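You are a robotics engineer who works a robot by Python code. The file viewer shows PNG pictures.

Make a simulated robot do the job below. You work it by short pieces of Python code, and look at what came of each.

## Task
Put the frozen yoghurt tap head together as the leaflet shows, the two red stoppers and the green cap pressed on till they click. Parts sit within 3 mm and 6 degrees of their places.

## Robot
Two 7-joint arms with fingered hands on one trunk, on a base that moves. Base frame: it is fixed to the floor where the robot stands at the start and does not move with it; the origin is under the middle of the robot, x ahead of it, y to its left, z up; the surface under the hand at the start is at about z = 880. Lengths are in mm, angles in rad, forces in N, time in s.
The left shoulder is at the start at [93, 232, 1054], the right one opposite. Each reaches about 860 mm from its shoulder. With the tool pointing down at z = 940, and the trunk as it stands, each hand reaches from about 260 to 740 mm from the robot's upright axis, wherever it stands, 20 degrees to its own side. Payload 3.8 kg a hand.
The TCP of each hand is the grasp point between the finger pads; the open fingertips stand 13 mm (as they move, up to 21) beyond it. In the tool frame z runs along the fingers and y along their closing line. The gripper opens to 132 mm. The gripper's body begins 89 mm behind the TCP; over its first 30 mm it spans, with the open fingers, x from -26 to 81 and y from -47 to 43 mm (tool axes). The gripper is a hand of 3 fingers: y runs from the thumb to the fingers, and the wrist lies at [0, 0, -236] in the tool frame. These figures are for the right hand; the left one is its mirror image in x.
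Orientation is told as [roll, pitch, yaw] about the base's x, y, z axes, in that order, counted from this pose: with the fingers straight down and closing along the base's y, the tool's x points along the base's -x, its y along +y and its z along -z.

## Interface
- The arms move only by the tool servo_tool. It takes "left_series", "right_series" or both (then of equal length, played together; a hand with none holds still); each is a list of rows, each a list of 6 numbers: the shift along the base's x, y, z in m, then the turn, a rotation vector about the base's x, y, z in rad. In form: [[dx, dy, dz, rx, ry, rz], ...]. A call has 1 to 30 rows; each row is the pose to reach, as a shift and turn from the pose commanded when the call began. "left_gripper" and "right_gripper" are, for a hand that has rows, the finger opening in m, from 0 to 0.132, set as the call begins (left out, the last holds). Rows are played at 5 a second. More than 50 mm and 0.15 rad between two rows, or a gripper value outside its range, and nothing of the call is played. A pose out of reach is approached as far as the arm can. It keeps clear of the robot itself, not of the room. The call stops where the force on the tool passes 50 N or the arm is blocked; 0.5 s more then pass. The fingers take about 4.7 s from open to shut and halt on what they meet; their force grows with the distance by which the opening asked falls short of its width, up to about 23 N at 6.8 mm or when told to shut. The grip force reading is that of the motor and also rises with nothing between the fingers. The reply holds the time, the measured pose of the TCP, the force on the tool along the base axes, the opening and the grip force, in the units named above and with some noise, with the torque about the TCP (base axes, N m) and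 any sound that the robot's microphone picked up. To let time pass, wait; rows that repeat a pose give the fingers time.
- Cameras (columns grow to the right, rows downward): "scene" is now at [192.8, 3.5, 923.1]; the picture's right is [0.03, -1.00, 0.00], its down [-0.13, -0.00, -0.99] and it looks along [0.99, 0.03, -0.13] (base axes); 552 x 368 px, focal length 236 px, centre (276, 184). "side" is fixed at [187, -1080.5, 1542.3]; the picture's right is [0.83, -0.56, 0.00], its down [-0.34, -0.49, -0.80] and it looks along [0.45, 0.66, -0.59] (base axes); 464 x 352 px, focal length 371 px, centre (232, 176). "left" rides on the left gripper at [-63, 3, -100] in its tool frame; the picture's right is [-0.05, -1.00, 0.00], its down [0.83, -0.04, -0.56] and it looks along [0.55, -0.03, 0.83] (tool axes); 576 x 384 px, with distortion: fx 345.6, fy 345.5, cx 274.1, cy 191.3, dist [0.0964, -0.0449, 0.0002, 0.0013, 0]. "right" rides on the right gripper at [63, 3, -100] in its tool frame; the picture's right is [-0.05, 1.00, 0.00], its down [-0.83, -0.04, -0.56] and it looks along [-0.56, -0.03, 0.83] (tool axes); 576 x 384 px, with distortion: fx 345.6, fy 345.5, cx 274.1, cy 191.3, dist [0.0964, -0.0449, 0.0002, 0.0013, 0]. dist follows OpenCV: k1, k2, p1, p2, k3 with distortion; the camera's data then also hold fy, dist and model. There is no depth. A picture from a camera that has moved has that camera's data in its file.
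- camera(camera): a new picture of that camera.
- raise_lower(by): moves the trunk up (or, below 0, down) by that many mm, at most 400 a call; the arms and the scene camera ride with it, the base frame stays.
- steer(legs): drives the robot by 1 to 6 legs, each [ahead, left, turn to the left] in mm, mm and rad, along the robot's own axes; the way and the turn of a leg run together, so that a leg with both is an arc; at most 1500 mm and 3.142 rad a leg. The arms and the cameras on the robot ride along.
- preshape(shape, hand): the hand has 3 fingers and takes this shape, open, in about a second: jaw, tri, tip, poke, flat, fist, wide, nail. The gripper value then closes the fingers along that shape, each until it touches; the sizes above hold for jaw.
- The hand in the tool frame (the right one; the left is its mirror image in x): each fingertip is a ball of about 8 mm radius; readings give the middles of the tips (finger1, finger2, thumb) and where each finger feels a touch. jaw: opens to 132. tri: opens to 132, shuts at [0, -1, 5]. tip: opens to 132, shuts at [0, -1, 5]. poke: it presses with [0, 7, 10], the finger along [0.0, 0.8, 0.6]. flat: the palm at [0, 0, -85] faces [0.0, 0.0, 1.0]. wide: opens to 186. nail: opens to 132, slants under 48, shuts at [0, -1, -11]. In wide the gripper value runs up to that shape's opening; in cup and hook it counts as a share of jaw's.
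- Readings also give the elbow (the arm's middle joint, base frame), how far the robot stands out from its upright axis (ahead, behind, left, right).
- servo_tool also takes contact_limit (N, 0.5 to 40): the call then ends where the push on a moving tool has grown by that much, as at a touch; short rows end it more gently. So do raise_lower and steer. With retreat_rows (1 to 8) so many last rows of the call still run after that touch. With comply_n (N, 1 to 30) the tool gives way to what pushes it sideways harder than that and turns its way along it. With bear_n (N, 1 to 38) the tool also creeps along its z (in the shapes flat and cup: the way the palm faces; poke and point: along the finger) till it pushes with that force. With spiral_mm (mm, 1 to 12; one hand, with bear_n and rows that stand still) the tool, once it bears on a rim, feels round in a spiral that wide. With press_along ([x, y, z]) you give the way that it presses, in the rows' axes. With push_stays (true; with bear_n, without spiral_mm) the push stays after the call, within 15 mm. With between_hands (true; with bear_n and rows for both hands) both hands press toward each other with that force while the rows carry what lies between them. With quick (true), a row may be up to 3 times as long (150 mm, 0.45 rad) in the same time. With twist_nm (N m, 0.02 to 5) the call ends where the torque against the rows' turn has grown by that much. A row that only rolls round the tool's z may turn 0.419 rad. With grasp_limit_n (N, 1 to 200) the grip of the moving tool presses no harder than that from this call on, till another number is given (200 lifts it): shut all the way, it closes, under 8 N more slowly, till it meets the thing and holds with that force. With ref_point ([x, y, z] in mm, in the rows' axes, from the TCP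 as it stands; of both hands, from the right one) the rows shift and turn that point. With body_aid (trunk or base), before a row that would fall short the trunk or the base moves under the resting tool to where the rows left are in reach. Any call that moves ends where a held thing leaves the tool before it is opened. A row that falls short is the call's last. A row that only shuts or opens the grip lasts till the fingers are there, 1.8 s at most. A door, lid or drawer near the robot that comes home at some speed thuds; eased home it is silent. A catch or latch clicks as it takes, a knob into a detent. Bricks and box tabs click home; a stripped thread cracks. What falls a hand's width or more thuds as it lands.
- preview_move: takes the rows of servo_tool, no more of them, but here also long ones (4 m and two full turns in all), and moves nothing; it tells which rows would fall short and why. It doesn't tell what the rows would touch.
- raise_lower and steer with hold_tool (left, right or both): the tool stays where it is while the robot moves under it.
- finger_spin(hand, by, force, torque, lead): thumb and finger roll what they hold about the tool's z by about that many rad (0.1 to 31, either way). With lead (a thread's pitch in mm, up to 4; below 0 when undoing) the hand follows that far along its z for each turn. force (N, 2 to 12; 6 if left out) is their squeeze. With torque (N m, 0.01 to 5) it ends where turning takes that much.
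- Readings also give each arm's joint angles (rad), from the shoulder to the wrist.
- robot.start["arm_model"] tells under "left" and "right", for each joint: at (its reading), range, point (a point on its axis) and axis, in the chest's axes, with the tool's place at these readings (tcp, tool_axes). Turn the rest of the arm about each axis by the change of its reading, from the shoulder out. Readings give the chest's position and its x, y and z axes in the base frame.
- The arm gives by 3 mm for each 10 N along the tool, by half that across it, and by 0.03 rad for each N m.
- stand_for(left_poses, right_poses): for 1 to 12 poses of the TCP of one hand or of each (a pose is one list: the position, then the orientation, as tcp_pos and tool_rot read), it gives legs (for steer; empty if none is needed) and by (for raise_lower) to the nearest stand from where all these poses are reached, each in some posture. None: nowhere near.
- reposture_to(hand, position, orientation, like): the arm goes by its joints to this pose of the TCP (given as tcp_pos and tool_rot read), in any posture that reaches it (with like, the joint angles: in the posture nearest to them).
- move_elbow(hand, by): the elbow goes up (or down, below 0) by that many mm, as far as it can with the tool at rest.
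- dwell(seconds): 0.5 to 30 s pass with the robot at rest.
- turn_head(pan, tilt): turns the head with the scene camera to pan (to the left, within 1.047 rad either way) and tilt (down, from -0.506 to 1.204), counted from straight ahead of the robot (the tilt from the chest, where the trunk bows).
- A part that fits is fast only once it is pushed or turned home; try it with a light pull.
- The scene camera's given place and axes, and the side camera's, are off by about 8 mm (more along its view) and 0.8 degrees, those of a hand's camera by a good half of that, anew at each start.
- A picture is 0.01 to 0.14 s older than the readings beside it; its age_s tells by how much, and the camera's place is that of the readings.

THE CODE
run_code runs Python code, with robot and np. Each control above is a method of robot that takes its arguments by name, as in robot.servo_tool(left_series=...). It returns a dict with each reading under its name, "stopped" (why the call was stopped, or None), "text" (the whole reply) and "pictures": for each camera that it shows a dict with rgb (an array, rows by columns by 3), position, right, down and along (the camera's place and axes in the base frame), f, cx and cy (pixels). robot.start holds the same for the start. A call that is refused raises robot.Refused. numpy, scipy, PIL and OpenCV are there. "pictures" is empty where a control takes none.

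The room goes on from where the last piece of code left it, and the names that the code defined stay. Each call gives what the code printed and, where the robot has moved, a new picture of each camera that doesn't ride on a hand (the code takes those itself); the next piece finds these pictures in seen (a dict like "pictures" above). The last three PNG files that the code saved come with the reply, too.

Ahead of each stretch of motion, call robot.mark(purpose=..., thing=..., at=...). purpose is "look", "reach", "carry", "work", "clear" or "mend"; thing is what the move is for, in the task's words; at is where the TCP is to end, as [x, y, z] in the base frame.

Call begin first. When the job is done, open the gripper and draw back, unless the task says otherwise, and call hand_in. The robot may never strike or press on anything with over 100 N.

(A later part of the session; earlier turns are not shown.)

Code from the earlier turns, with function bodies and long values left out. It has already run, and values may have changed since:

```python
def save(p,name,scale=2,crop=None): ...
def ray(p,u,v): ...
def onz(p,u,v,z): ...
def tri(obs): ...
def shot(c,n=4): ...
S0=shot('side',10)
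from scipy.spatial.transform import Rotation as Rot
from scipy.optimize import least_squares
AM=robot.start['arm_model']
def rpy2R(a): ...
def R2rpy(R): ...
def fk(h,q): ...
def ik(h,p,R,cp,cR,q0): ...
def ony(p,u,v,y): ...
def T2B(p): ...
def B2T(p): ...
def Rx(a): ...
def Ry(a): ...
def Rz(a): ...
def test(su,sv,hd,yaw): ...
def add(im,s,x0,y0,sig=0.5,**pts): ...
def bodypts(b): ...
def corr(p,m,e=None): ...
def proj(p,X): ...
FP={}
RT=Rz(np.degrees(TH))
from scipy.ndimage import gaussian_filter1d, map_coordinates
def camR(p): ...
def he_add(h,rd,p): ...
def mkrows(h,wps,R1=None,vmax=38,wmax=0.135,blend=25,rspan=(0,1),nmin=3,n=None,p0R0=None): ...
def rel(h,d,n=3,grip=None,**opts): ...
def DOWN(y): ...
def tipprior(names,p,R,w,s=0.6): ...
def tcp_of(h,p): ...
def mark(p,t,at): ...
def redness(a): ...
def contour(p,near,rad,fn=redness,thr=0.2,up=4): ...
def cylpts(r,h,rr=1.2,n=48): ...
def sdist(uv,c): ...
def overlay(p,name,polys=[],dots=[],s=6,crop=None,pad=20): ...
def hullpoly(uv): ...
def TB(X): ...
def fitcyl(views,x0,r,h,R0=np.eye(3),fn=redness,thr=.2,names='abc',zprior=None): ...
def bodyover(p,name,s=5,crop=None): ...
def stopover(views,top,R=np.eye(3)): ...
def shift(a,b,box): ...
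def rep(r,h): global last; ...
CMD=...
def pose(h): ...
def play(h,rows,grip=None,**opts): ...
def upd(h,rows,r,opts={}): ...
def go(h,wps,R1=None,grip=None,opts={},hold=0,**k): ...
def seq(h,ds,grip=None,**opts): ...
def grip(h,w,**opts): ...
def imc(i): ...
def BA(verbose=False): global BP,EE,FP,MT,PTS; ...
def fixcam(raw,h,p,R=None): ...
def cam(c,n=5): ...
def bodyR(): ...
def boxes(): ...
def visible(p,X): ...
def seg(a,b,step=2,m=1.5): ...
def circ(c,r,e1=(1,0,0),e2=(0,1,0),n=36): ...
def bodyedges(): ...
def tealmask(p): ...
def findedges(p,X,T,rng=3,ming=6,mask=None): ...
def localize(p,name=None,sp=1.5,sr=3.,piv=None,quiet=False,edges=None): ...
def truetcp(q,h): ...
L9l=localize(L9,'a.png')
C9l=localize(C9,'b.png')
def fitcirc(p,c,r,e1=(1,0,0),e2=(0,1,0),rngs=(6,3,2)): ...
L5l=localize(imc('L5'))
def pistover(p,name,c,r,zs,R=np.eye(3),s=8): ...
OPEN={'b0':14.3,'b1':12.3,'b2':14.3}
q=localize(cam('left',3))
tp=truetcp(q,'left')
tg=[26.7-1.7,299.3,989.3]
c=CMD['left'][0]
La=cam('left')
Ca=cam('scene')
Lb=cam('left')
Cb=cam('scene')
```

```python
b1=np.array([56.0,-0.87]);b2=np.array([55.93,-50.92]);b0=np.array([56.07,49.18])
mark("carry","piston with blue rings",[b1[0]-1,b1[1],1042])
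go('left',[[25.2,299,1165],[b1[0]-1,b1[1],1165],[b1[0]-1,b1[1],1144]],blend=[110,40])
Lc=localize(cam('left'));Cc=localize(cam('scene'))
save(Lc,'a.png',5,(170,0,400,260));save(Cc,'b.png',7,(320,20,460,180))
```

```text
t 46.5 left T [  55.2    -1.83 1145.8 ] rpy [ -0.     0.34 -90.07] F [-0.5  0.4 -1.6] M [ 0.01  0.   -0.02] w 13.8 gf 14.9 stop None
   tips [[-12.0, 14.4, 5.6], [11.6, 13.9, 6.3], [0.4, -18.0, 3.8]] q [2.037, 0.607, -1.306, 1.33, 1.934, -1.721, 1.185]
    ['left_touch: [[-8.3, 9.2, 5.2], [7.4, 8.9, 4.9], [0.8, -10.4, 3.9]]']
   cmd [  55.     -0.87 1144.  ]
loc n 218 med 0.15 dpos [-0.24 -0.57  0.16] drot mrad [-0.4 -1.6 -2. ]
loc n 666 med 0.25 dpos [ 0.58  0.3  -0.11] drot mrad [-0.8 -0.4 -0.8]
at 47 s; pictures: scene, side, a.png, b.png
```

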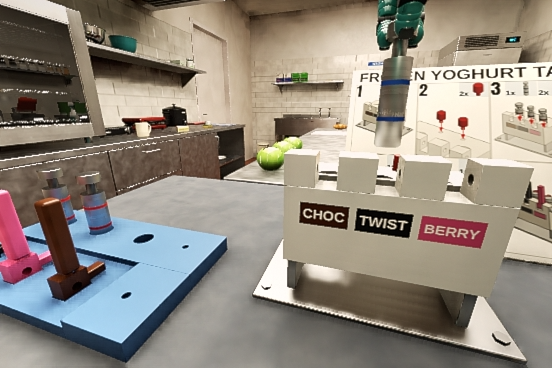

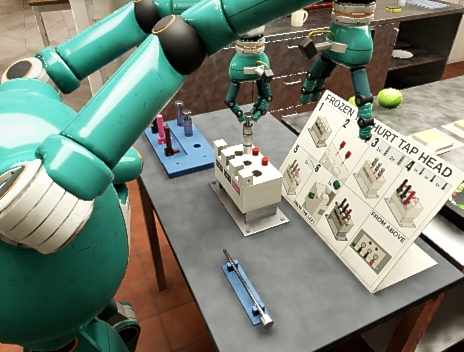

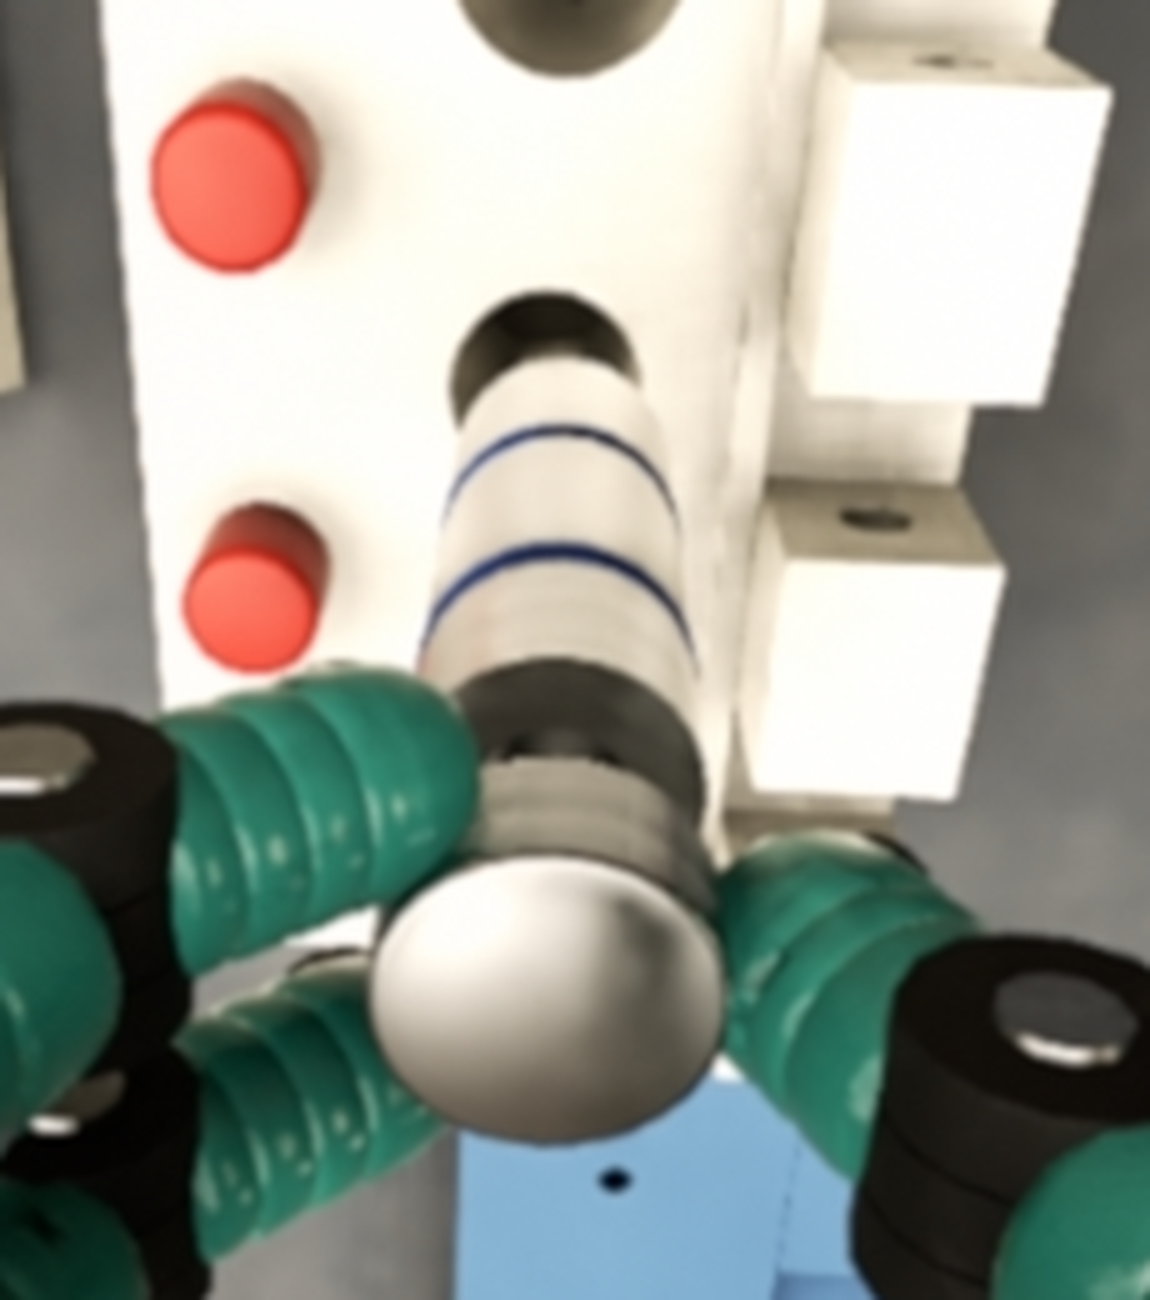

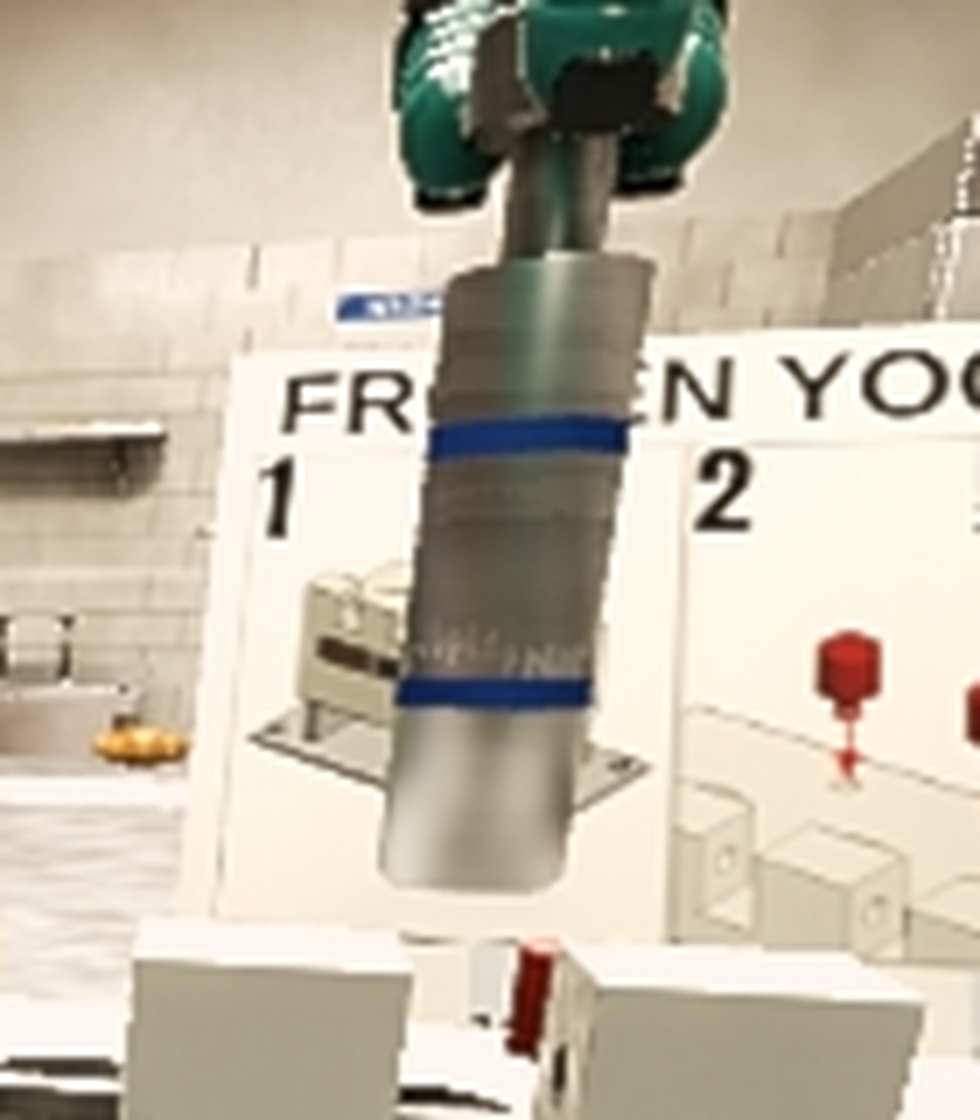

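```python
def onu(p,u,v,uu):
    o,d=ray(p,u,v);o=B2T(o);d=d@RT;return o+d*(uu-o[0])/d[0]
def onv(p,u,v,vv):
    o,d=ray(p,u,v);o=B2T(o);d=d@RT;return o+d*(vv-o[1])/d[1]
print([onu(Cc,320+U/7,20+V/7,43) for U,V in [(548,256),(528,435),(494,694),(472,890)]])
def findridge(p,X,T,rng):
    uv=proj(p,X);t=proj(p,X+.2*T)-uv;t/=np.linalg.norm(t,axis=1)[:,None];n=np.c_[-t[:,1],t[:,0]]
    s=np.arange(-rng-2,rng+2.01,.125);Q=uv[:,None]+s[None,:,None]*n[:,None]-.5
    g=map_coordinates(p['rgb'][...,1],[Q[...,1],Q[...,0]],order=1,mode='nearest');g=gaussian_filter1d(g,7,axis=1)
    k=g.argmin(1);ok=(np.abs(s[k])<rng)&(np.minimum(g[:,0],g[:,-1])-g.min(1)>12)
    return uv+s[k][:,None]*n,n,ok
def fitpiston(Lp,Cp,top0,r,rz=(-46.5,-77.5)):
    def model(x):
        R=RT@Rx(x[3])@Ry(x[4]);t=T2B(x[:3]);e1,e2,ax=R.T;out=[]
        d=t-Cp['position'];d-=ax*(d@ax);D=np.linalg.norm(d);d/=D;s=np.cross(ax,d)
        for sg in(1,-1):
            o=r*(sg*s*np.sqrt(1-(r/D)**2)-d*r/D);out.append((Cp,'e',*seg(t+o-28*ax,t+o-99.2*ax,1.0,0)))
        out.append((Lp,'e',*circ(t-.6*ax,r-.4,e1,e2,48)))
        for z in rz:
            X,T=circ(t+z*ax,r,e1,e2,72);out.append((Lp,'r',X[41:68],T[41:68]))
            out.append((Cp,'r',X[26:44],T[26:44]))
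        return out
    x=np.r_[top0,0,0.]
    for rng in (7,4,2.5,2):
        ms=[(findedges(p,X,T,rng) if k=='e' else findridge(p,X,T,rng+1)) for p,k,X,T in model(x)]
        f=lambda x:np.concatenate([((proj(p,X)-c)*n).sum(1)[ok] for (p,k,X,T),(c,n,ok) in zip(model(x),ms)])
        s=least_squares(f,x,loss='cauchy',f_scale=rng/4);x=s.x
    for P_,nm in((Lp,'a.png'),(Cp,'b.png')):
        overlay(P_,nm,[proj(p,X) for p,k,X,T in model(x) if p is P_],[c[ok] for (p,k,X,T),(c,n,ok) in zip(model(x),ms) if p is P_],s=7,pad=14)
    ax=(Rx(x[3])@Ry(x[4]))[:,2];print('top',x[:3],'tilt',x[3:],'foot',x[:3]-104*ax,'res',np.median(np.abs(s.fun)),len(s.fun));return x[:3],ax
top,ax=fitpiston(Lc,Cc,[55.5,-1.3,1146.5],12)
```

```text
[array([  43.   ,   -0.087, 1120.094]), array([  43.   ,   -0.716, 1100.229]), array([  43.   ,   -1.098, 1069.298]), array([  43.   ,   -1.867, 1043.963])]
top [  55.66    -0.868 1146.861] tilt [-1.223  0.739] foot [  54.318   -3.087 1042.893] res 0.34819569701491526 279
at 47 s; pictures: a.png, b.png
```

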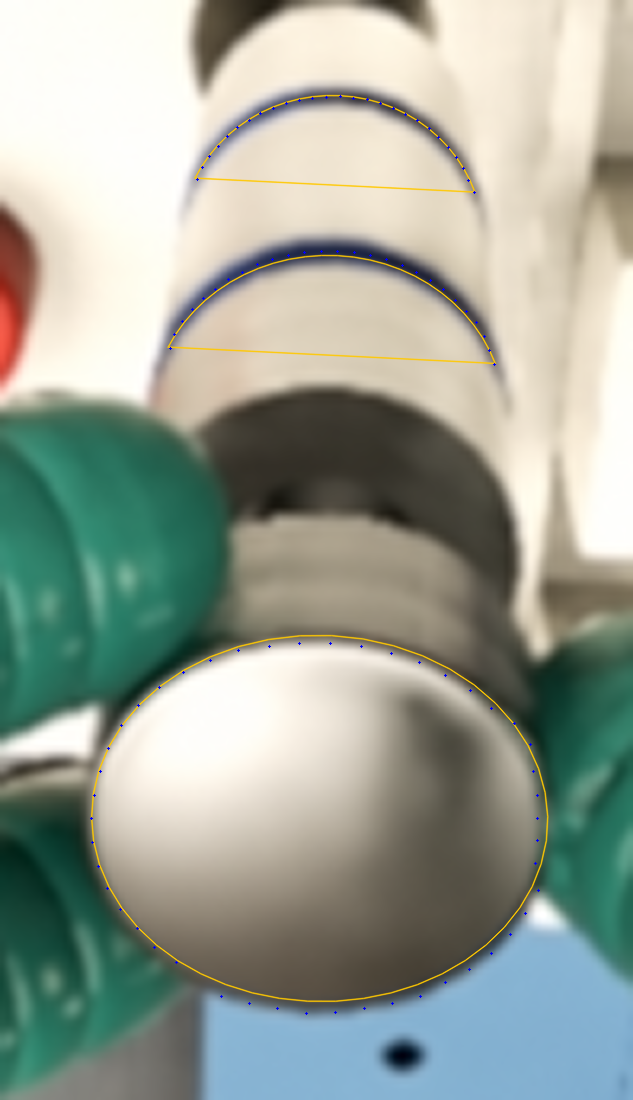

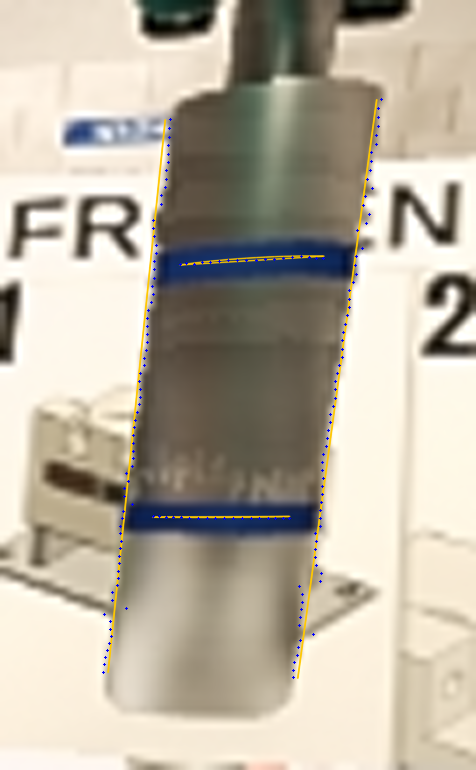

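```python
def align(ax,to=(0,0,1)):
    c=np.cross(ax,to);return Rot.from_rotvec(c/(np.linalg.norm(c)+1e-12)*np.arcsin(min(1,np.linalg.norm(c)))).as_matrix()
def rowsto(h,poses):
    p0,R0=pose(h);return [list(RT@(np.array(p)-p0)/1000)+list(RT@Rot.from_matrix(R@R0.T).as_rotvec()) for p,R in poses]
def insert_piston(top,ax,b,endtop=1041.5):
    p0,R0=pose('left');dR=align(ax);R1=dR@R0;off=dR@(p0-top)
    at=lambda z:np.r_[b,z]+off
    rv=Rot.from_matrix(dR).as_rotvec()
    z1=1118.
    ps=[]
    for f,g in((.12,.3),(.4,.75),(.72,1),(.92,1),(1,1)):
        p=p0+(at(z1)-p0)*np.array([g,g,f]);ps.append((p,Rot.from_rotvec(rv*g).as_matrix()@R0))
    play('left',rowsto('left',ps))
    zs=np.r_[1115,1112,1109,np.linspace(1104.5,endtop+3,14),endtop+1.5,endtop]
    return play('left',rowsto('left',[(at(z),R1) for z in zs]),contact_limit=6),off
rr,off=insert_piston(top+[0,-.15,0],ax,b1)
Ld=localize(cam('left'));Cd=localize(cam('scene'))
save(Ld,'a.png',2.4);save(Cd,'b.png',9,(320,100,460,200))
```

```text
t 47.9 left T [  55.63   -0.75 1116.2 ] rpy [  0.86   1.26 -90.18] F [-0.4  0.5 -1.6] M [-0.04  0.01  0.01] w 13.8 gf 15.6 stop None
   tips [[-12.0, 14.4, 5.6], [11.6, 13.9, 6.3], [0.4, -18.0, 3.8]] q [1.998, 0.604, -1.326, 1.386, 1.888, -1.681, 1.215]
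    ['left_touch: [[-7.7, 8.3, 5.2], [8.3, 8.6, 4.2], [-0.1, -10.9, 3.4]]']
   cmd [  55.38   -0.66 1115.13]
t 52.7 left T [  55.29   -0.5  1041.3 ] rpy [  0.8    1.32 -90.36] F [-0.5 -1.   0.9] M [-0.01  0.04  0.  ] w 14.2 gf 14.7 stop stopped in row 19 (left hand): the force on the tool changed by as much as was asked; the commanded pose now lies on the row's line, as far along as the tool got
   tips [[-11.6, 13.3, 5.4], [11.8, 14.2, 4.8], [0.4, -18.0, 3.8]] q [1.899, 0.599, -1.389, 1.48, 1.808, -1.557, 1.262]
    ['left_touch: [[-8.2, 8.9, 5.3], [9.3, 9.3, 5.3], [0.6, -10.9, 4.0]]', "stopped in row 19 (left hand): the force on the tool changed by as much as was asked; the commanded pose now lies on the row's line, as far along as the tool got"]
   cmd [  55.29   -0.5  1041.3 ]
loc n 253 med 0.31 dpos [-0.   -0.3   0.19] drot mrad [-1.7 -4.4  3.2]
loc n 636 med 0.25 dpos [ 0.6   0.36 -0.04] drot mrad [-0.5 -0.4 -0.8]
at 53 s; pictures: scene, side, a.png, b.png
```

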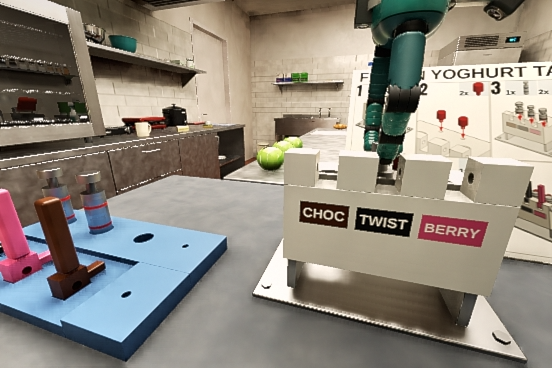

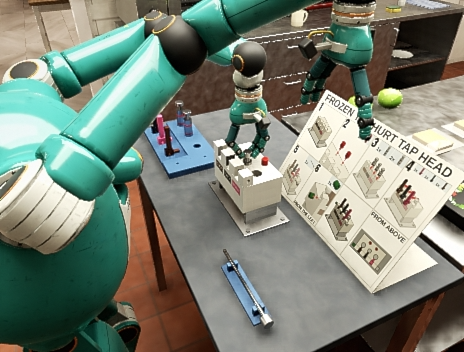

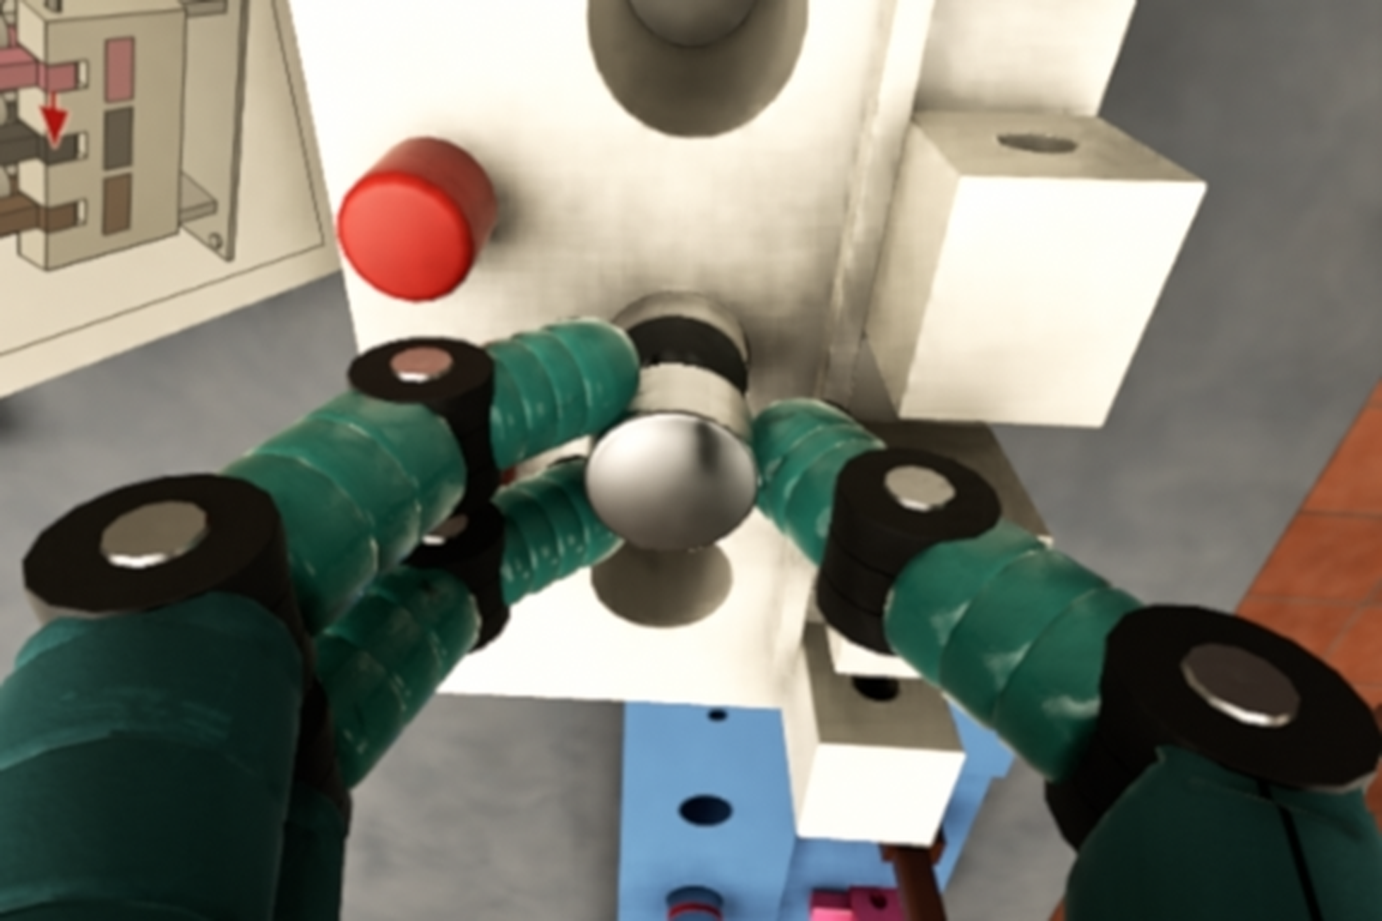

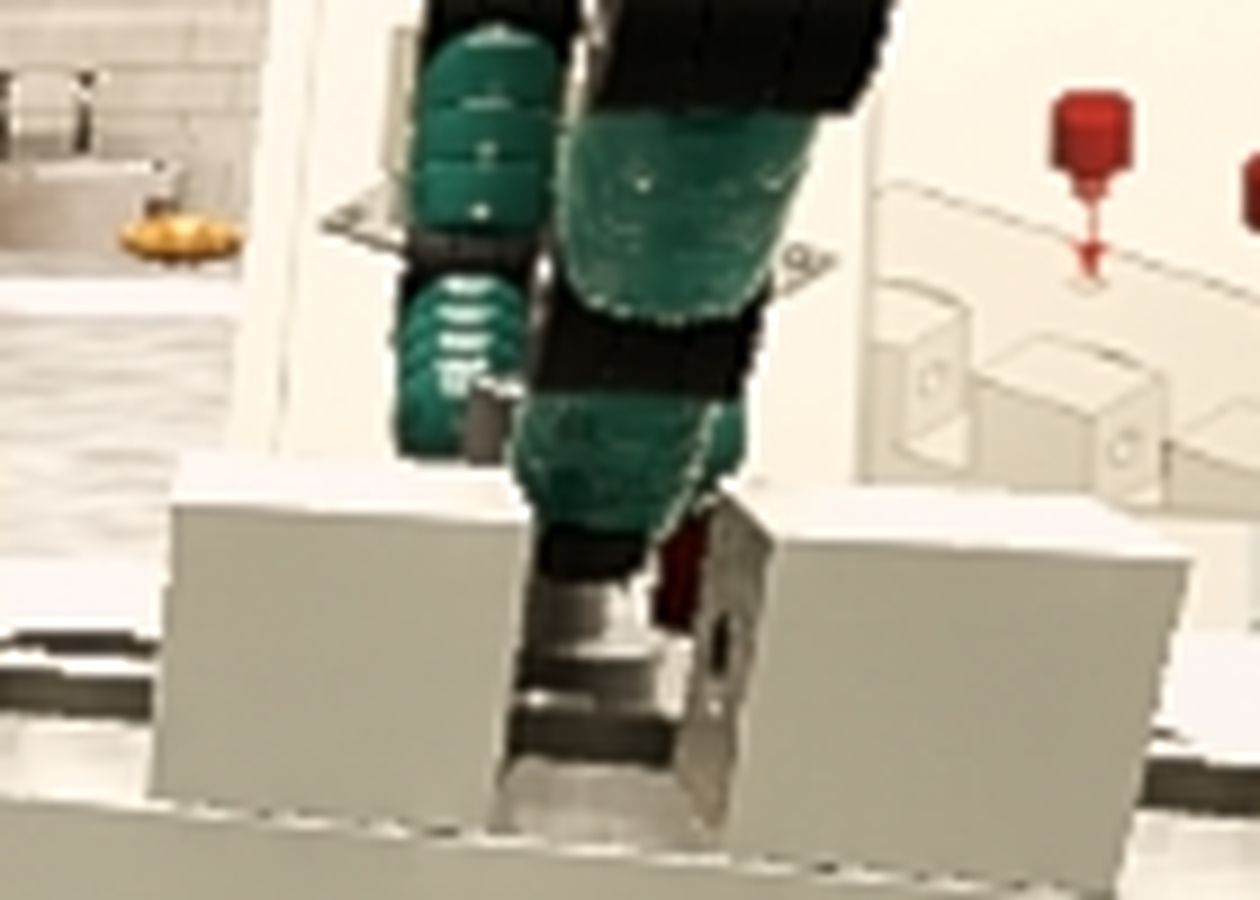

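```python
CMD['left'][1]=align(ax)@DOWN(-90)
def upd(h,rows,r,opts={}):
    e=np.array(rows[-1]);Rn=Rot.from_rotvec(e[3:]@RT).as_matrix()@CMD[h][1];Rm=RT.T@rpy2R(r[h+'_tool_rot'])
    if r['stopped'] or any(k in opts for k in('bear_n','comply_n')):
        CMD[h]=[B2T(r[h+'_tcp_pos']),Rn if Rot.from_matrix(Rn@Rm.T).magnitude()<.012 else Rm]
    else: CMD[h]=[CMD[h][0]+1000*e[:3]@RT,Rn]
def resync(h,w=.8):
    q=localize(cam(h,3));tp=truetcp(q,h);print('true',tp[0],np.degrees(R2rpy(tp[1])))
    CMD[h][0]=CMD[h][0]+w*(tp[0]-CMD[h][0]).clip(-2.5,2.5);return q
OPEN.pop('b1')
mark("clear","piston with blue rings",[55.3,-0.5,1075])
grip('left',24);resync('left')
tg=[26.7-0.8,379.3,987.8]
mark("reach","piston with red rings",tg)
c=CMD['left'][0]
go('left',[[c[0],c[1],1085],[tg[0],tg[1],1055],tg],DOWN(-90),grip=38,blend=[28,50],rspan=(.1,.7))
La=cam('left');Ca=cam('scene')
pistover(La,'a.png',np.array([26.7,379.3,990.3]),14,[(0,14),(-11,14),(-26,14),(-88.4,14.6)])
pistover(Ca,'b.png',np.array([26.7,379.3,990.3]),14,[(0,14),(-11,14),(-26,14),(-88.4,14.6)],s=10)
```

```text
t 53.9 left T [  54.78    0.13 1040.8 ] rpy [  0.86   1.26 -90.18] F [-0.9  0.1 -0.7] M [-0.01 -0.01 -0.02] w 22.0 gf 0.1 stop None
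   tips [[-11.8, 18.9, 5.3], [12.3, 19.9, 6.1], [0.3, -20.4, 3.9]] q [1.897, 0.599, -1.389, 1.48, 1.808, -1.555, 1.264]
    ['left_mean force: [0.22, -0.02, 0.25]', 'right_mean force: [-0.03, -0.17, 0.0]']
   cmd [  55.29   -0.5  1041.3 ]
loc n 250 med 0.29 dpos [-0.53 -0.22 -0.44] drot mrad [-0.3 -5.1 -1.9]
true [  55.358   -0.731 1040.831] [  1.033   1.209 -90.095]
t 57.8 left T [ 25.09 378.03 988.  ] rpy [  0.06   0.17 -90.24] F [ 0.  -0.7  0.7] M [ 0.01  0.03 -0.01] w 35.8 gf 0.1 stop None
   tips [[-12.3, 27.2, 5.8], [12.0, 26.7, 5.6], [0.1, -28.1, 4.0]] q [1.52, 1.539, -1.379, 1.82, 1.759, -1.433, 0.593]
   cmd [ 25.9 379.3 987.8]
at 58 s; pictures: scene, side, a.png, b.png
```

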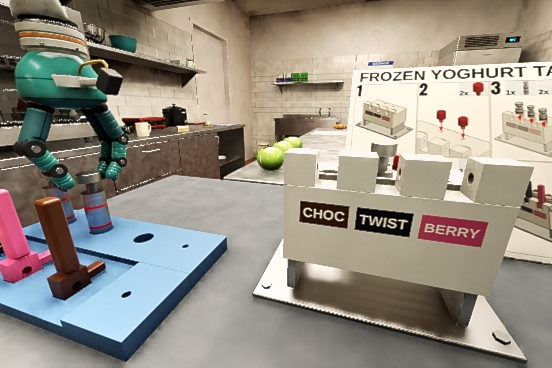

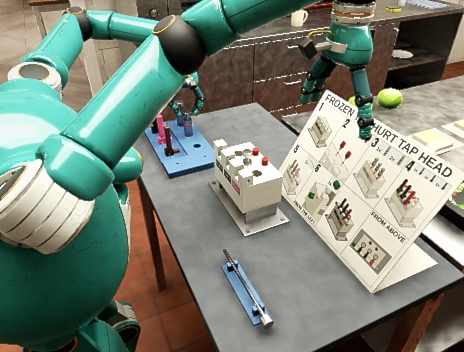

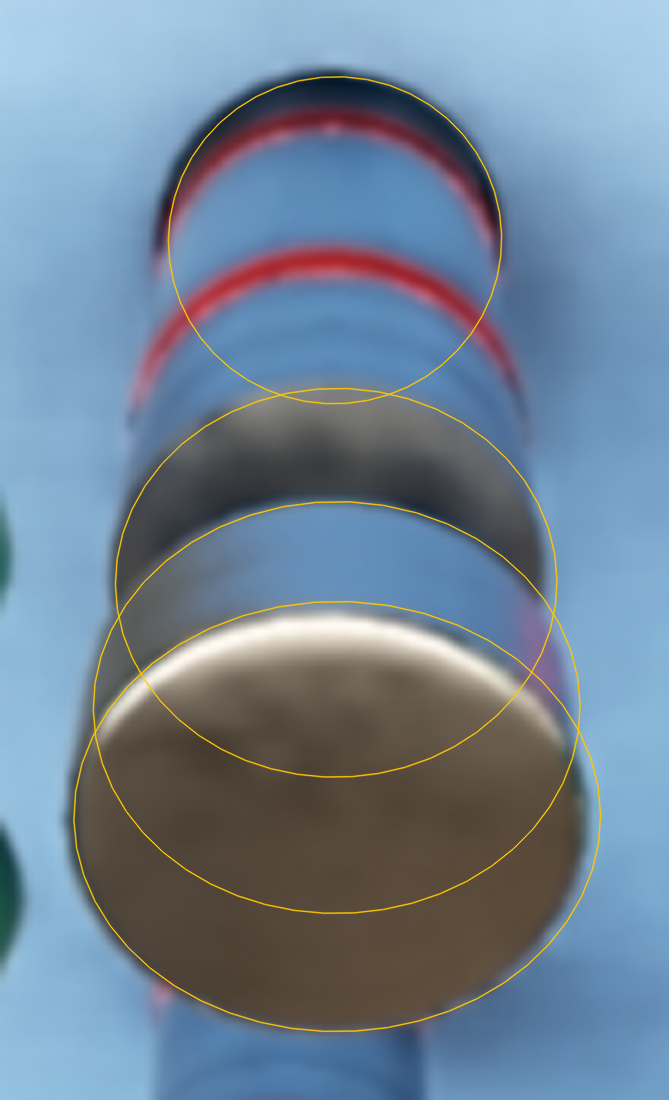

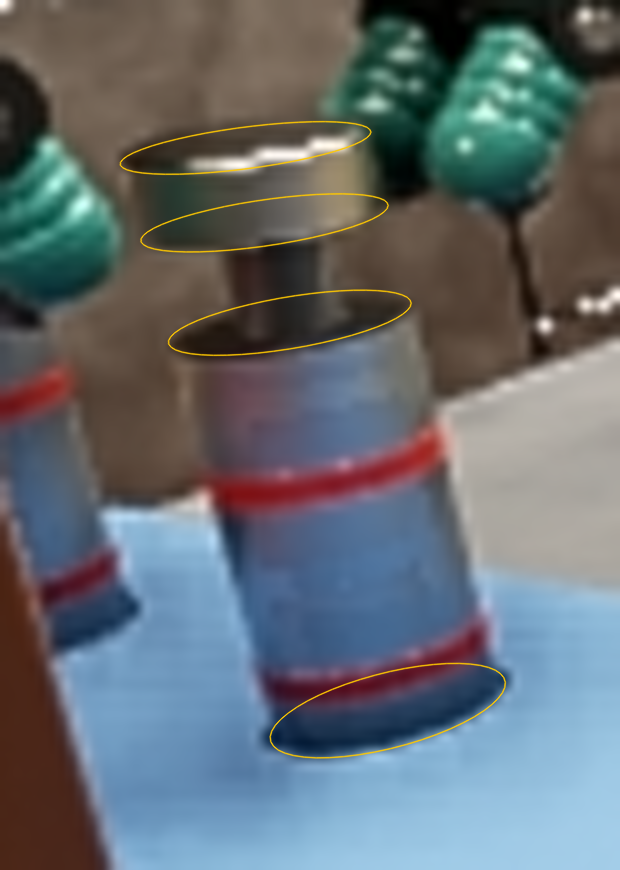

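```python
grip('left',0,grasp_limit_n=15)
rows=mkrows('left',[[25.9,379.3,1168],[b2[0]-1,b2[1],1168],[b2[0]-1,b2[1],1146]],blend=[110,30])
print(robot.preview_move(left_series=rows)['text'])
print(B2T(onz(S0,800/3,960/3,900)),B2T(onz(S0,673/3,750/3,900)),CMD['right'][0])
pv=lambda h,ps:print(robot.preview_move(**{h+'_series':rowsto(h,ps)})['text'])
pv('right',[([-77,-310,1060],DOWN(90)),([-77,-310,910],DOWN(90)),([-77,-310,1030],DOWN(90)),([14,-270,1030],DOWN(90)),([14,-120,1030],DOWN(90))])
cR=RT.T@np.array(last['chest axes']).T;cp=B2T(last['chest position'])
for q0 in [np.array(last['right_joint angles']),np.array([1.6,1.3,1.5,2.2,1.5,1.3,-1.])]:
    q=q0
    for p,R in [([-77,-310,1060],DOWN(90)),([-77,-310,910],DOWN(90)),([14,-270,1030],DOWN(90)),([14,-120,1030],DOWN(90))]:
        q,e,pts=ik('right',p,R,cp,cR,q);print(p,round(e,1),q.round(2),pts[3].round())
```

```text
t 59.2 left T [ 25.12 379.14 987.  ] rpy [ -0.06   0.17 -90.24] F [ 0.1  0.1 -0.8] M [-0.01 -0.02 -0.01] w 19.7 gf 15.6 stop None
   tips [[-12.0, 17.0, 5.0], [12.1, 17.6, 4.6], [0.1, -18.6, 4.4]] q [1.52, 1.539, -1.381, 1.82, 1.758, -1.433, 0.593]
    ['left_mean force: [-0.03, 0.0, 0.22]', 'left_touch: [[-8.7, 12.5, 4.2], [8.1, 12.5, 5.5], [-0.2, -12.7, 4.1]]', 'right_mean force: [0.08, 0.08, -0.2]']
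   cmd [ 25.9 379.3 987.8]
every row is in reach
left fingertips at the last pose, as now bent (base frame): [[661.0, -523.0, 1142.0], [665.0, -499.0, 1142.0], [628.0, -505.0, 1143.0]]
[ -75.691 -349.819  900.   ] [ -76.456 -153.95   900.   ] [  96.465 -243.745 1251.3  ]
right hand would fall short: row 5 (row 5: joint 2, 3 at its end (1 is at the shoulder); short by 44.0 mm and 0.0 rad; another posture of the arm reaches the last pose; with body_aid the robot looks for a place from which the rows are in reach)
right fingertips at the last pose, as now bent (base frame): [[520.0, -570.0, 1025.0], [524.0, -546.0, 1025.0], [669.0, -582.0, 1026.0]]
[-77, -310, 1060] 0.0 [ 2.39 -0.29  2.1   2.24  1.23  1.46 -1.39] [-158.  -23. 1320.]
[-77, -310, 910] 0.0 [ 2.1  -0.35  2.32  2.28  1.67  1.29 -1.5 ] [-128.  -28. 1232.]
[14, -270, 1030] 0.0 [ 2.27 -0.34  2.14  1.95  1.35  1.5  -1.1 ] [-147.  -18. 1281.]
[14, -120, 1030] 25.7 [ 2.57 -0.39  2.56  1.79  1.24  1.44 -0.68] [-205.   14. 1327.]
[-77, -310, 1060] 0.0 [ 2.27 -0.34  1.96  2.25  1.27  1.57 -1.43] [-148.  -20. 1288.]
[-77, -310, 910] 0.0 [ 2.04 -0.39  2.25  2.28  1.69  1.36 -1.49] [-130.  -23. 1213.]
[14, -270, 1030] 0.0 [ 2.22 -0.37  2.07  1.95  1.38  1.55 -1.11] [-144.  -16. 1266.]
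[14, -120, 1030] 25.7 [ 2.57 -0.39  2.56  1.79  1.24  1.44 -0.68] [-205.   14. 1327.]
at 59 s; pictures: scene, side
```

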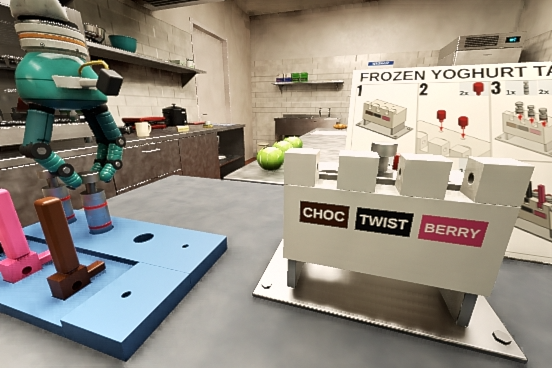

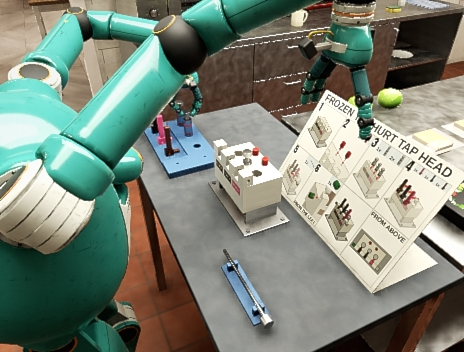

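```python
qn=np.array(last['right_joint angles'])
for q0 in [np.array([1.8,1.5,-1.5,2.2,-1.3,1.4,1.]),np.array([1.8,1.5,-1.5,2.2,-1.3,1.4,-1.]),np.array([1.8,1.5,-1.5,2.2,1.8,-1.4,-1.5])]:
  for yaw in (90,-90):
    q=q0;print('--',yaw)
    for i,(p,R) in enumerate([([-40,-310,1150],DOWN(yaw)),([-77,-310,910],DOWN(yaw)),([14,-270,1030],DOWN(yaw)),([14,-120,1030],DOWN(yaw))]):
        q,e,pts=ik('right',p,R,cp,cR,q);print(p,round(e,1),q.round(2),pts[3].round())
        if i==0: qa=q
    print([ (cR@fk('right',qn+(qa-qn)*t)[0]+cp).round().tolist() for t in np.linspace(0,1,7)])
```

```text
-- 90
[-40, -310, 1150] 0.0 [ 1.98  1.61 -1.39  1.98 -1.1   1.73  0.84] [-254. -509. 1325.]
[-77, -310, 910] 0.0 [ 1.53  1.6  -1.63  2.29 -1.6   1.18  1.01] [-247. -528. 1261.]
[14, -270, 1030] 0.0 [ 1.78  1.4  -1.49  1.96 -1.3   1.46  0.91] [-191. -486. 1291.]
[14, -120, 1030] 0.0 [ 1.87  1.02 -1.48  1.89 -1.29  1.44  1.24] [-108. -391. 1298.]
[[96.0, -245.0, 1252.0], [-80.0, -462.0, 1372.0], [-317.0, -452.0, 1461.0], [-407.0, -273.0, 1488.0], [-295.0, -123.0, 1437.0], [-115.0, -145.0, 1312.0], [-40.0, -310.0, 1150.0]]
-- -90
[-40, -310, 1150] 0.0 [ 1.78  1.58 -1.14  1.98 -1.12  1.8  -2.27] [-245. -513. 1306.]
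[-77, -310, 910] 0.0 [ 1.33  1.59 -1.38  2.29 -1.61  1.25 -2.13] [-252. -533. 1241.]
[14, -270, 1030] 0.0 [ 1.61  1.39 -1.27  1.96 -1.35  1.55 -2.21] [-187. -492. 1265.]
[14, -120, 1030] 0.0 [ 1.73  1.   -1.3   1.89 -1.36  1.56 -1.87] [-101. -396. 1264.]
[[96.0, -245.0, 1252.0], [-71.0, -461.0, 1351.0], [-293.0, -463.0, 1438.0], [-381.0, -299.0, 1478.0], [-282.0, -151.0, 1436.0], [-114.0, -158.0, 1311.0], [-40.0, -310.0, 1150.0]]
-- 90
[-40, -310, 1150] 0.0 [ 2.11  1.61 -1.54  1.98 -1.08  1.7   0.82] [-259. -507. 1335.]
[-77, -310, 910] 0.0 [ 1.66  1.59 -1.78  2.29 -1.59  1.14  1.01] [-244. -524. 1272.]
[14, -270, 1030] 0.0 [ 1.88  1.4  -1.62  1.96 -1.27  1.41  0.89] [-193. -482. 1306.]
[14, -120, 1030] 0.0 [ 1.96  1.02 -1.59  1.89 -1.24  1.37  1.22] [-113. -386. 1317.]
[[96.0, -245.0, 1252.0], [-85.0, -462.0, 1385.0], [-331.0, -445.0, 1474.0], [-422.0, -257.0, 1492.0], [-302.0, -107.0, 1436.0], [-115.0, -138.0, 1313.0], [-40.0, -310.0, 1150.0]]
-- -90
[-40, -310, 1150] 0.0 [ 1.91  1.6  -1.31  1.98 -1.1   1.75 -2.29] [-251. -511. 1319.]
[-77, -310, 910] 0.0 [ 1.46  1.6  -1.55  2.29 -1.6   1.2  -2.13] [-249. -530. 1254.]
[14, -270, 1030] 0.0 [ 1.72  1.4  -1.41  1.96 -1.32  1.49 -2.23] [-190. -488. 1283.]
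[14, -120, 1030] 0.0 [ 1.83  1.01 -1.42  1.89 -1.31  1.48 -1.89] [-105. -394. 1286.]
[[96.0, -245.0, 1252.0], [-77.0, -462.0, 1365.0], [-309.0, -456.0, 1453.0], [-398.0, -282.0, 1485.0], [-291.0, -133.0, 1437.0], [-115.0, -149.0, 1312.0], [-40.0, -310.0, 1150.0]]
-- 90
[-40, -310, 1150] 0.0 [ 1.94  1.6  -1.34  1.98  2.04 -1.75 -2.3 ] [-253. -510. 1321.]
[-77, -310, 910] 0.0 [ 1.49  1.6  -1.58  2.29  1.54 -1.19 -2.13] [-248. -529. 1257.]
[14, -270, 1030] 0.0 [ 1.74  1.4  -1.44  1.96  1.83 -1.48 -2.23] [-190. -488. 1286.]
[14, -120, 1030] 0.0 [ 1.85  1.01 -1.44  1.89  1.84 -1.46 -1.89] [-106. -393. 1291.]
[[96.0, -245.0, 1252.0], [59.0, -545.0, 1447.0], [-206.0, -622.0, 1710.0], [-369.0, -346.0, 1860.0], [-204.0, -45.0, 1749.0], [21.0, -70.0, 1425.0], [-40.0, -310.0, 1150.0]]
-- -90
[-40, -310, 1150] 0.0 [ 2.13  1.61 -1.57  1.98  2.06 -1.69  0.81] [-261. -506. 1338.]
[-77, -310, 910] 0.0 [ 1.69  1.59 -1.81  2.29  1.55 -1.13  1.01] [-244. -522. 1275.]
[14, -270, 1030] 0.0 [ 1.9   1.4  -1.65  1.96  1.88 -1.39  0.89] [-194. -481. 1310.]
[14, -120, 1030] 0.0 [ 1.98  1.02 -1.62  1.89  1.91 -1.35  1.22] [-114. -385. 1321.]
[[96.0, -245.0, 1252.0], [46.0, -540.0, 1472.0], [-244.0, -594.0, 1740.0], [-413.0, -294.0, 1868.0], [-225.0, -0.0, 1741.0], [21.0, -57.0, 1424.0], [-40.0, -310.0, 1150.0]]
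at 59 s; pictures: none, as the robot has not moved
```

```python
tgp=np.array([-60,-320,1220.]);tgR=DOWN(90)
q,e,pts=ik('right',tgp,tgR,cp,cR,np.array([2.1,1.5,-1.3,1.9,-1.05,1.7,.84]));print(q,e,pts[3])
mark("reach","pivot rod",[-76,-310,910])
r=robot.reposture_to(hand='right',position=T2B(tgp).tolist(),orientation=R2rpy(RT@tgR).tolist(),like=q.tolist())
rep(r,'right');rep(r,'left');CMD['right']=[tgp.copy(),tgR.copy()]
Re=cam('right');save(Re,'a.png',2.4);print(r['robot x, y, heading'],r['chest position'])
```

```text
[ 2.108  1.613 -1.332  1.886 -1.003  1.916  0.831] 8.166306036362753e-05 [-263.668 -506.028 1340.554]
Traceback (most recent call last):
  File "code39", line 5, in <module>
    r=robot.reposture_to(hand='right',position=T2B(tgp).tolist(),orientation=R2rpy(RT@tgR).tolist(),like=q.tolist())
Refused: it found no way there; nothing moved
at 59 s; pictures: scene, side
```

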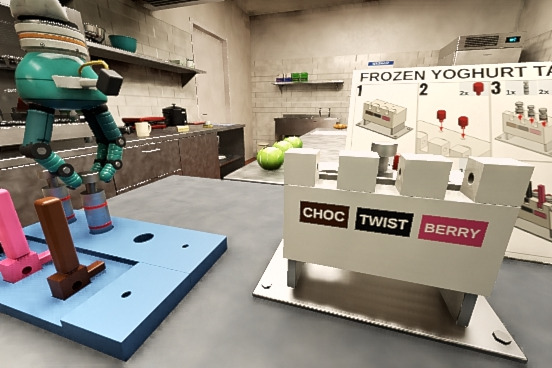

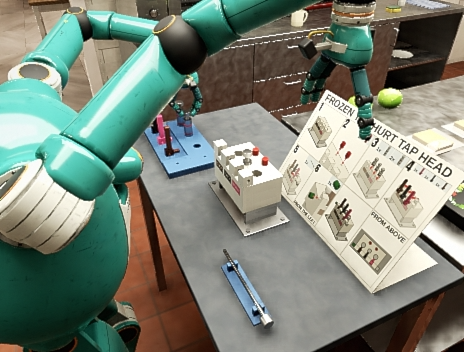

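```python
def ikj(h,p,R,q0,j3):
    pc=cR.T@(np.array(p)-cp);Rc=cR.T@R;rg=np.array(AM[h]['range']);q0=np.clip(q0,rg[:,0]+.011,rg[:,1]-.011)
    def f(q):
        a,b,_=fk(h,q);return np.r_[a-pc,200*Rot.from_matrix(b@Rc.T).as_rotvec(),100*(q[2]-j3)]
    s=least_squares(f,q0,bounds=(rg[:,0]+.01,rg[:,1]-.01),max_nfev=60);return s.x,np.linalg.norm(s.fun),fk(h,s.x)[2]@cR.T+cp
def dev(qa,qb):
    X=np.array([cR@fk('right',qa+(qb-qa)*t)[0]+cp for t in np.linspace(0,1,21)]);d=X[-1]-X[0]
    t=np.clip((X-X[0])@d/(d@d),0,1);return np.linalg.norm(X-X[0]-np.outer(t,d),axis=1).max().round(),X.min(0).round(),X.max(0).round()
qend=ik('right',[-70,-320,1100],DOWN(90),cp,cR,q)[0]
for p,y in [([20,-285,1190],45),([-20,-300,1150],70)]:
    q=qn.copy();print(p)
    for j3 in [1.5,1,.5,.25,0,-.25,-.5,-.75,-1]:
        q,e,pts=ikj('right',p,DOWN(y),q,j3);print(j3,round(e,1),q.round(2),pts[3].round(),dev(qn,q),dev(q,qend)[0])
```

```text
[20, -285, 1190]
1.5 8.0 [ 2.17 -0.23  1.57  1.71  1.27  2.   -0.35] [-120.  -54. 1288.] (np.float64(7.0), array([  20., -286., 1189.]), array([  96., -245., 1252.])) 455.0
1 49.0 [ 2.06 -0.3   1.4   1.79  1.33  2.   -0.38] [-119.  -43. 1254.] (np.float64(10.0), array([  18., -289., 1185.]), array([  96., -245., 1252.])) 440.0
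0.5 89.5 [ 1.93 -0.36  1.22  1.87  1.38  2.   -0.4 ] [-121.  -35. 1215.] (np.float64(15.0), array([  16., -289., 1180.]), array([  96., -245., 1252.])) 425.0
0.25 109.5 [ 1.86 -0.39  1.12  1.91  1.41  2.   -0.4 ] [-123.  -32. 1194.] (np.float64(18.0), array([  15., -291., 1177.]), array([  96., -245., 1252.])) 417.0
0 129.4 [ 1.79 -0.39  1.04  1.92  1.44  2.   -0.4 ] [-121.  -35. 1179.] (np.float64(21.0), array([  17., -297., 1177.]), array([  96., -245., 1252.])) 411.0
-0.25 149.5 [ 1.72 -0.39  0.95  1.94  1.46  2.   -0.39] [-120.  -39. 1161.] (np.float64(24.0), array([  20., -303., 1176.]), array([  96., -245., 1252.])) 405.0
-0.5 169.4 [ 1.64 -0.39  0.84  1.96  1.5   2.   -0.38] [-120.  -44. 1141.] (np.float64(27.0), array([  22., -309., 1175.]), array([  96., -245., 1252.])) 399.0
-0.75 189.1 [ 1.55 -0.39  0.73  1.99  1.53  2.   -0.36] [-122.  -49. 1118.] (np.float64(32.0), array([  24., -316., 1172.]), array([  96., -245., 1252.])) 391.0
-1 208.5 [ 1.44 -0.39  0.6   2.03  1.57  2.   -0.33] [-128.  -55. 1091.] (np.float64(40.0), array([  25., -323., 1167.]), array([  96., -245., 1252.])) 381.0
[-20, -300, 1150]
1.5 0.4 [ 2.06 -0.28  1.5   1.92  1.27  2.   -0.96] [-115.  -49. 1255.] (np.float64(13.0), array([ -20., -300., 1150.]), array([  96., -245., 1252.])) 429.0
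1 42.1 [ 1.96 -0.34  1.35  1.99  1.31  2.   -0.98] [-118.  -39. 1221.] (np.float64(17.0), array([ -23., -302., 1147.]), array([  96., -245., 1252.])) 416.0
0.5 83.0 [ 1.84 -0.39  1.18  2.05  1.35  2.   -0.99] [-121.  -34. 1187.] (np.float64(21.0), array([ -25., -305., 1144.]), array([  96., -245., 1252.])) 404.0
0.25 103.7 [ 1.78 -0.39  1.11  2.06  1.37  2.   -0.99] [-120.  -38. 1173.] (np.float64(23.0), array([ -24., -311., 1145.]), array([  96., -245., 1252.])) 399.0
0 124.5 [ 1.72 -0.39  1.03  2.07  1.39  2.   -0.99] [-119.  -41. 1158.] (np.float64(25.0), array([ -23., -317., 1145.]), array([  96., -245., 1252.])) 395.0
-0.25 145.1 [ 1.65 -0.39  0.94  2.09  1.42  2.   -0.99] [-119.  -46. 1140.] (np.float64(28.0), array([ -21., -323., 1145.]), array([  96., -245., 1252.])) 389.0
-0.5 165.5 [ 1.56 -0.39  0.83  2.11  1.45  2.   -0.97] [-121.  -51. 1118.] (np.float64(32.0), array([ -20., -329., 1144.]), array([  96., -245., 1252.])) 382.0
-0.75 185.3 [ 1.44 -0.39  0.7   2.14  1.49  2.   -0.94] [-126.  -58. 1090.] (np.float64(37.0), array([ -17., -336., 1140.]), array([  96., -245., 1252.])) 374.0
-1 204.5 [ 1.29 -0.39  0.53  2.18  1.54  2.   -0.88] [-138.  -66. 1054.] (np.float64(46.0), array([ -15., -343., 1133.]), array([  96., -245., 1252.])) 362.0
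at 59 s; pictures: none, as the robot has not moved
```

```python
for roll in (15,25,32):
    Rr=Ry(roll)@DOWN(90);print(roll,Rr[:,2])
    pv('right',[([80,-380,1230],DOWN(90)),([-77,-315,1060],DOWN(90)),([-77,-315,910],DOWN(90)),([-77,-315,1030],DOWN(90)),([14,-270,1030],Rr),([14,-190,1030],Rr),([14,-160,1030],Rr),([14,-140,1030],Rr),([14,-115,1030],Rr)])
    q=np.array([2.27,-0.34,2.14,1.95,1.35,1.5,-1.1])
    for v in(-270,-115):
        q,e,pts=ik('right',[14,v,1030],Rr,cp,cR,q);print(round(e,1),q.round(2),pts[3].round())
```

```text
15 [-0.259  0.    -0.966]
every row is in reach
right fingertips at the last pose, as now bent (base frame): [[522.0, -565.0, 1045.0], [526.0, -542.0, 1045.0], [666.0, -576.0, 1007.0]]
0.0 [ 2.18 -0.26  2.12  1.69  1.16  1.66 -0.95] [-122.  -45. 1272.]
0.1 [ 2.5  -0.39  2.56  1.61  1.1   1.58 -0.52] [-191.   10. 1313.]
25 [-0.423  0.    -0.906]
every row is in reach
right fingertips at the last pose, as now bent (base frame): [[526.0, -566.0, 1057.0], [529.0, -542.0, 1057.0], [661.0, -576.0, 995.0]]
0.0 [ 2.1  -0.2   2.11  1.51  1.06  1.79 -0.87] [-105.  -66. 1260.]
0.0 [ 2.32 -0.39  2.38  1.43  1.11  1.82 -0.5 ] [-161.   -3. 1278.]
32 [-0.53   0.    -0.848]
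every row is in reach
right fingertips at the last pose, as now bent (base frame): [[529.0, -567.0, 1065.0], [533.0, -543.0, 1065.0], [657.0, -575.0, 987.0]]
0.0 [ 2.05 -0.16  2.1   1.38  1.    1.89 -0.83] [ -93.  -83. 1249.]
0.0 [ 2.17 -0.39  2.21  1.3   1.15  2.   -0.49] [-142.  -15. 1248.]
at 59 s; pictures: scene, side
```

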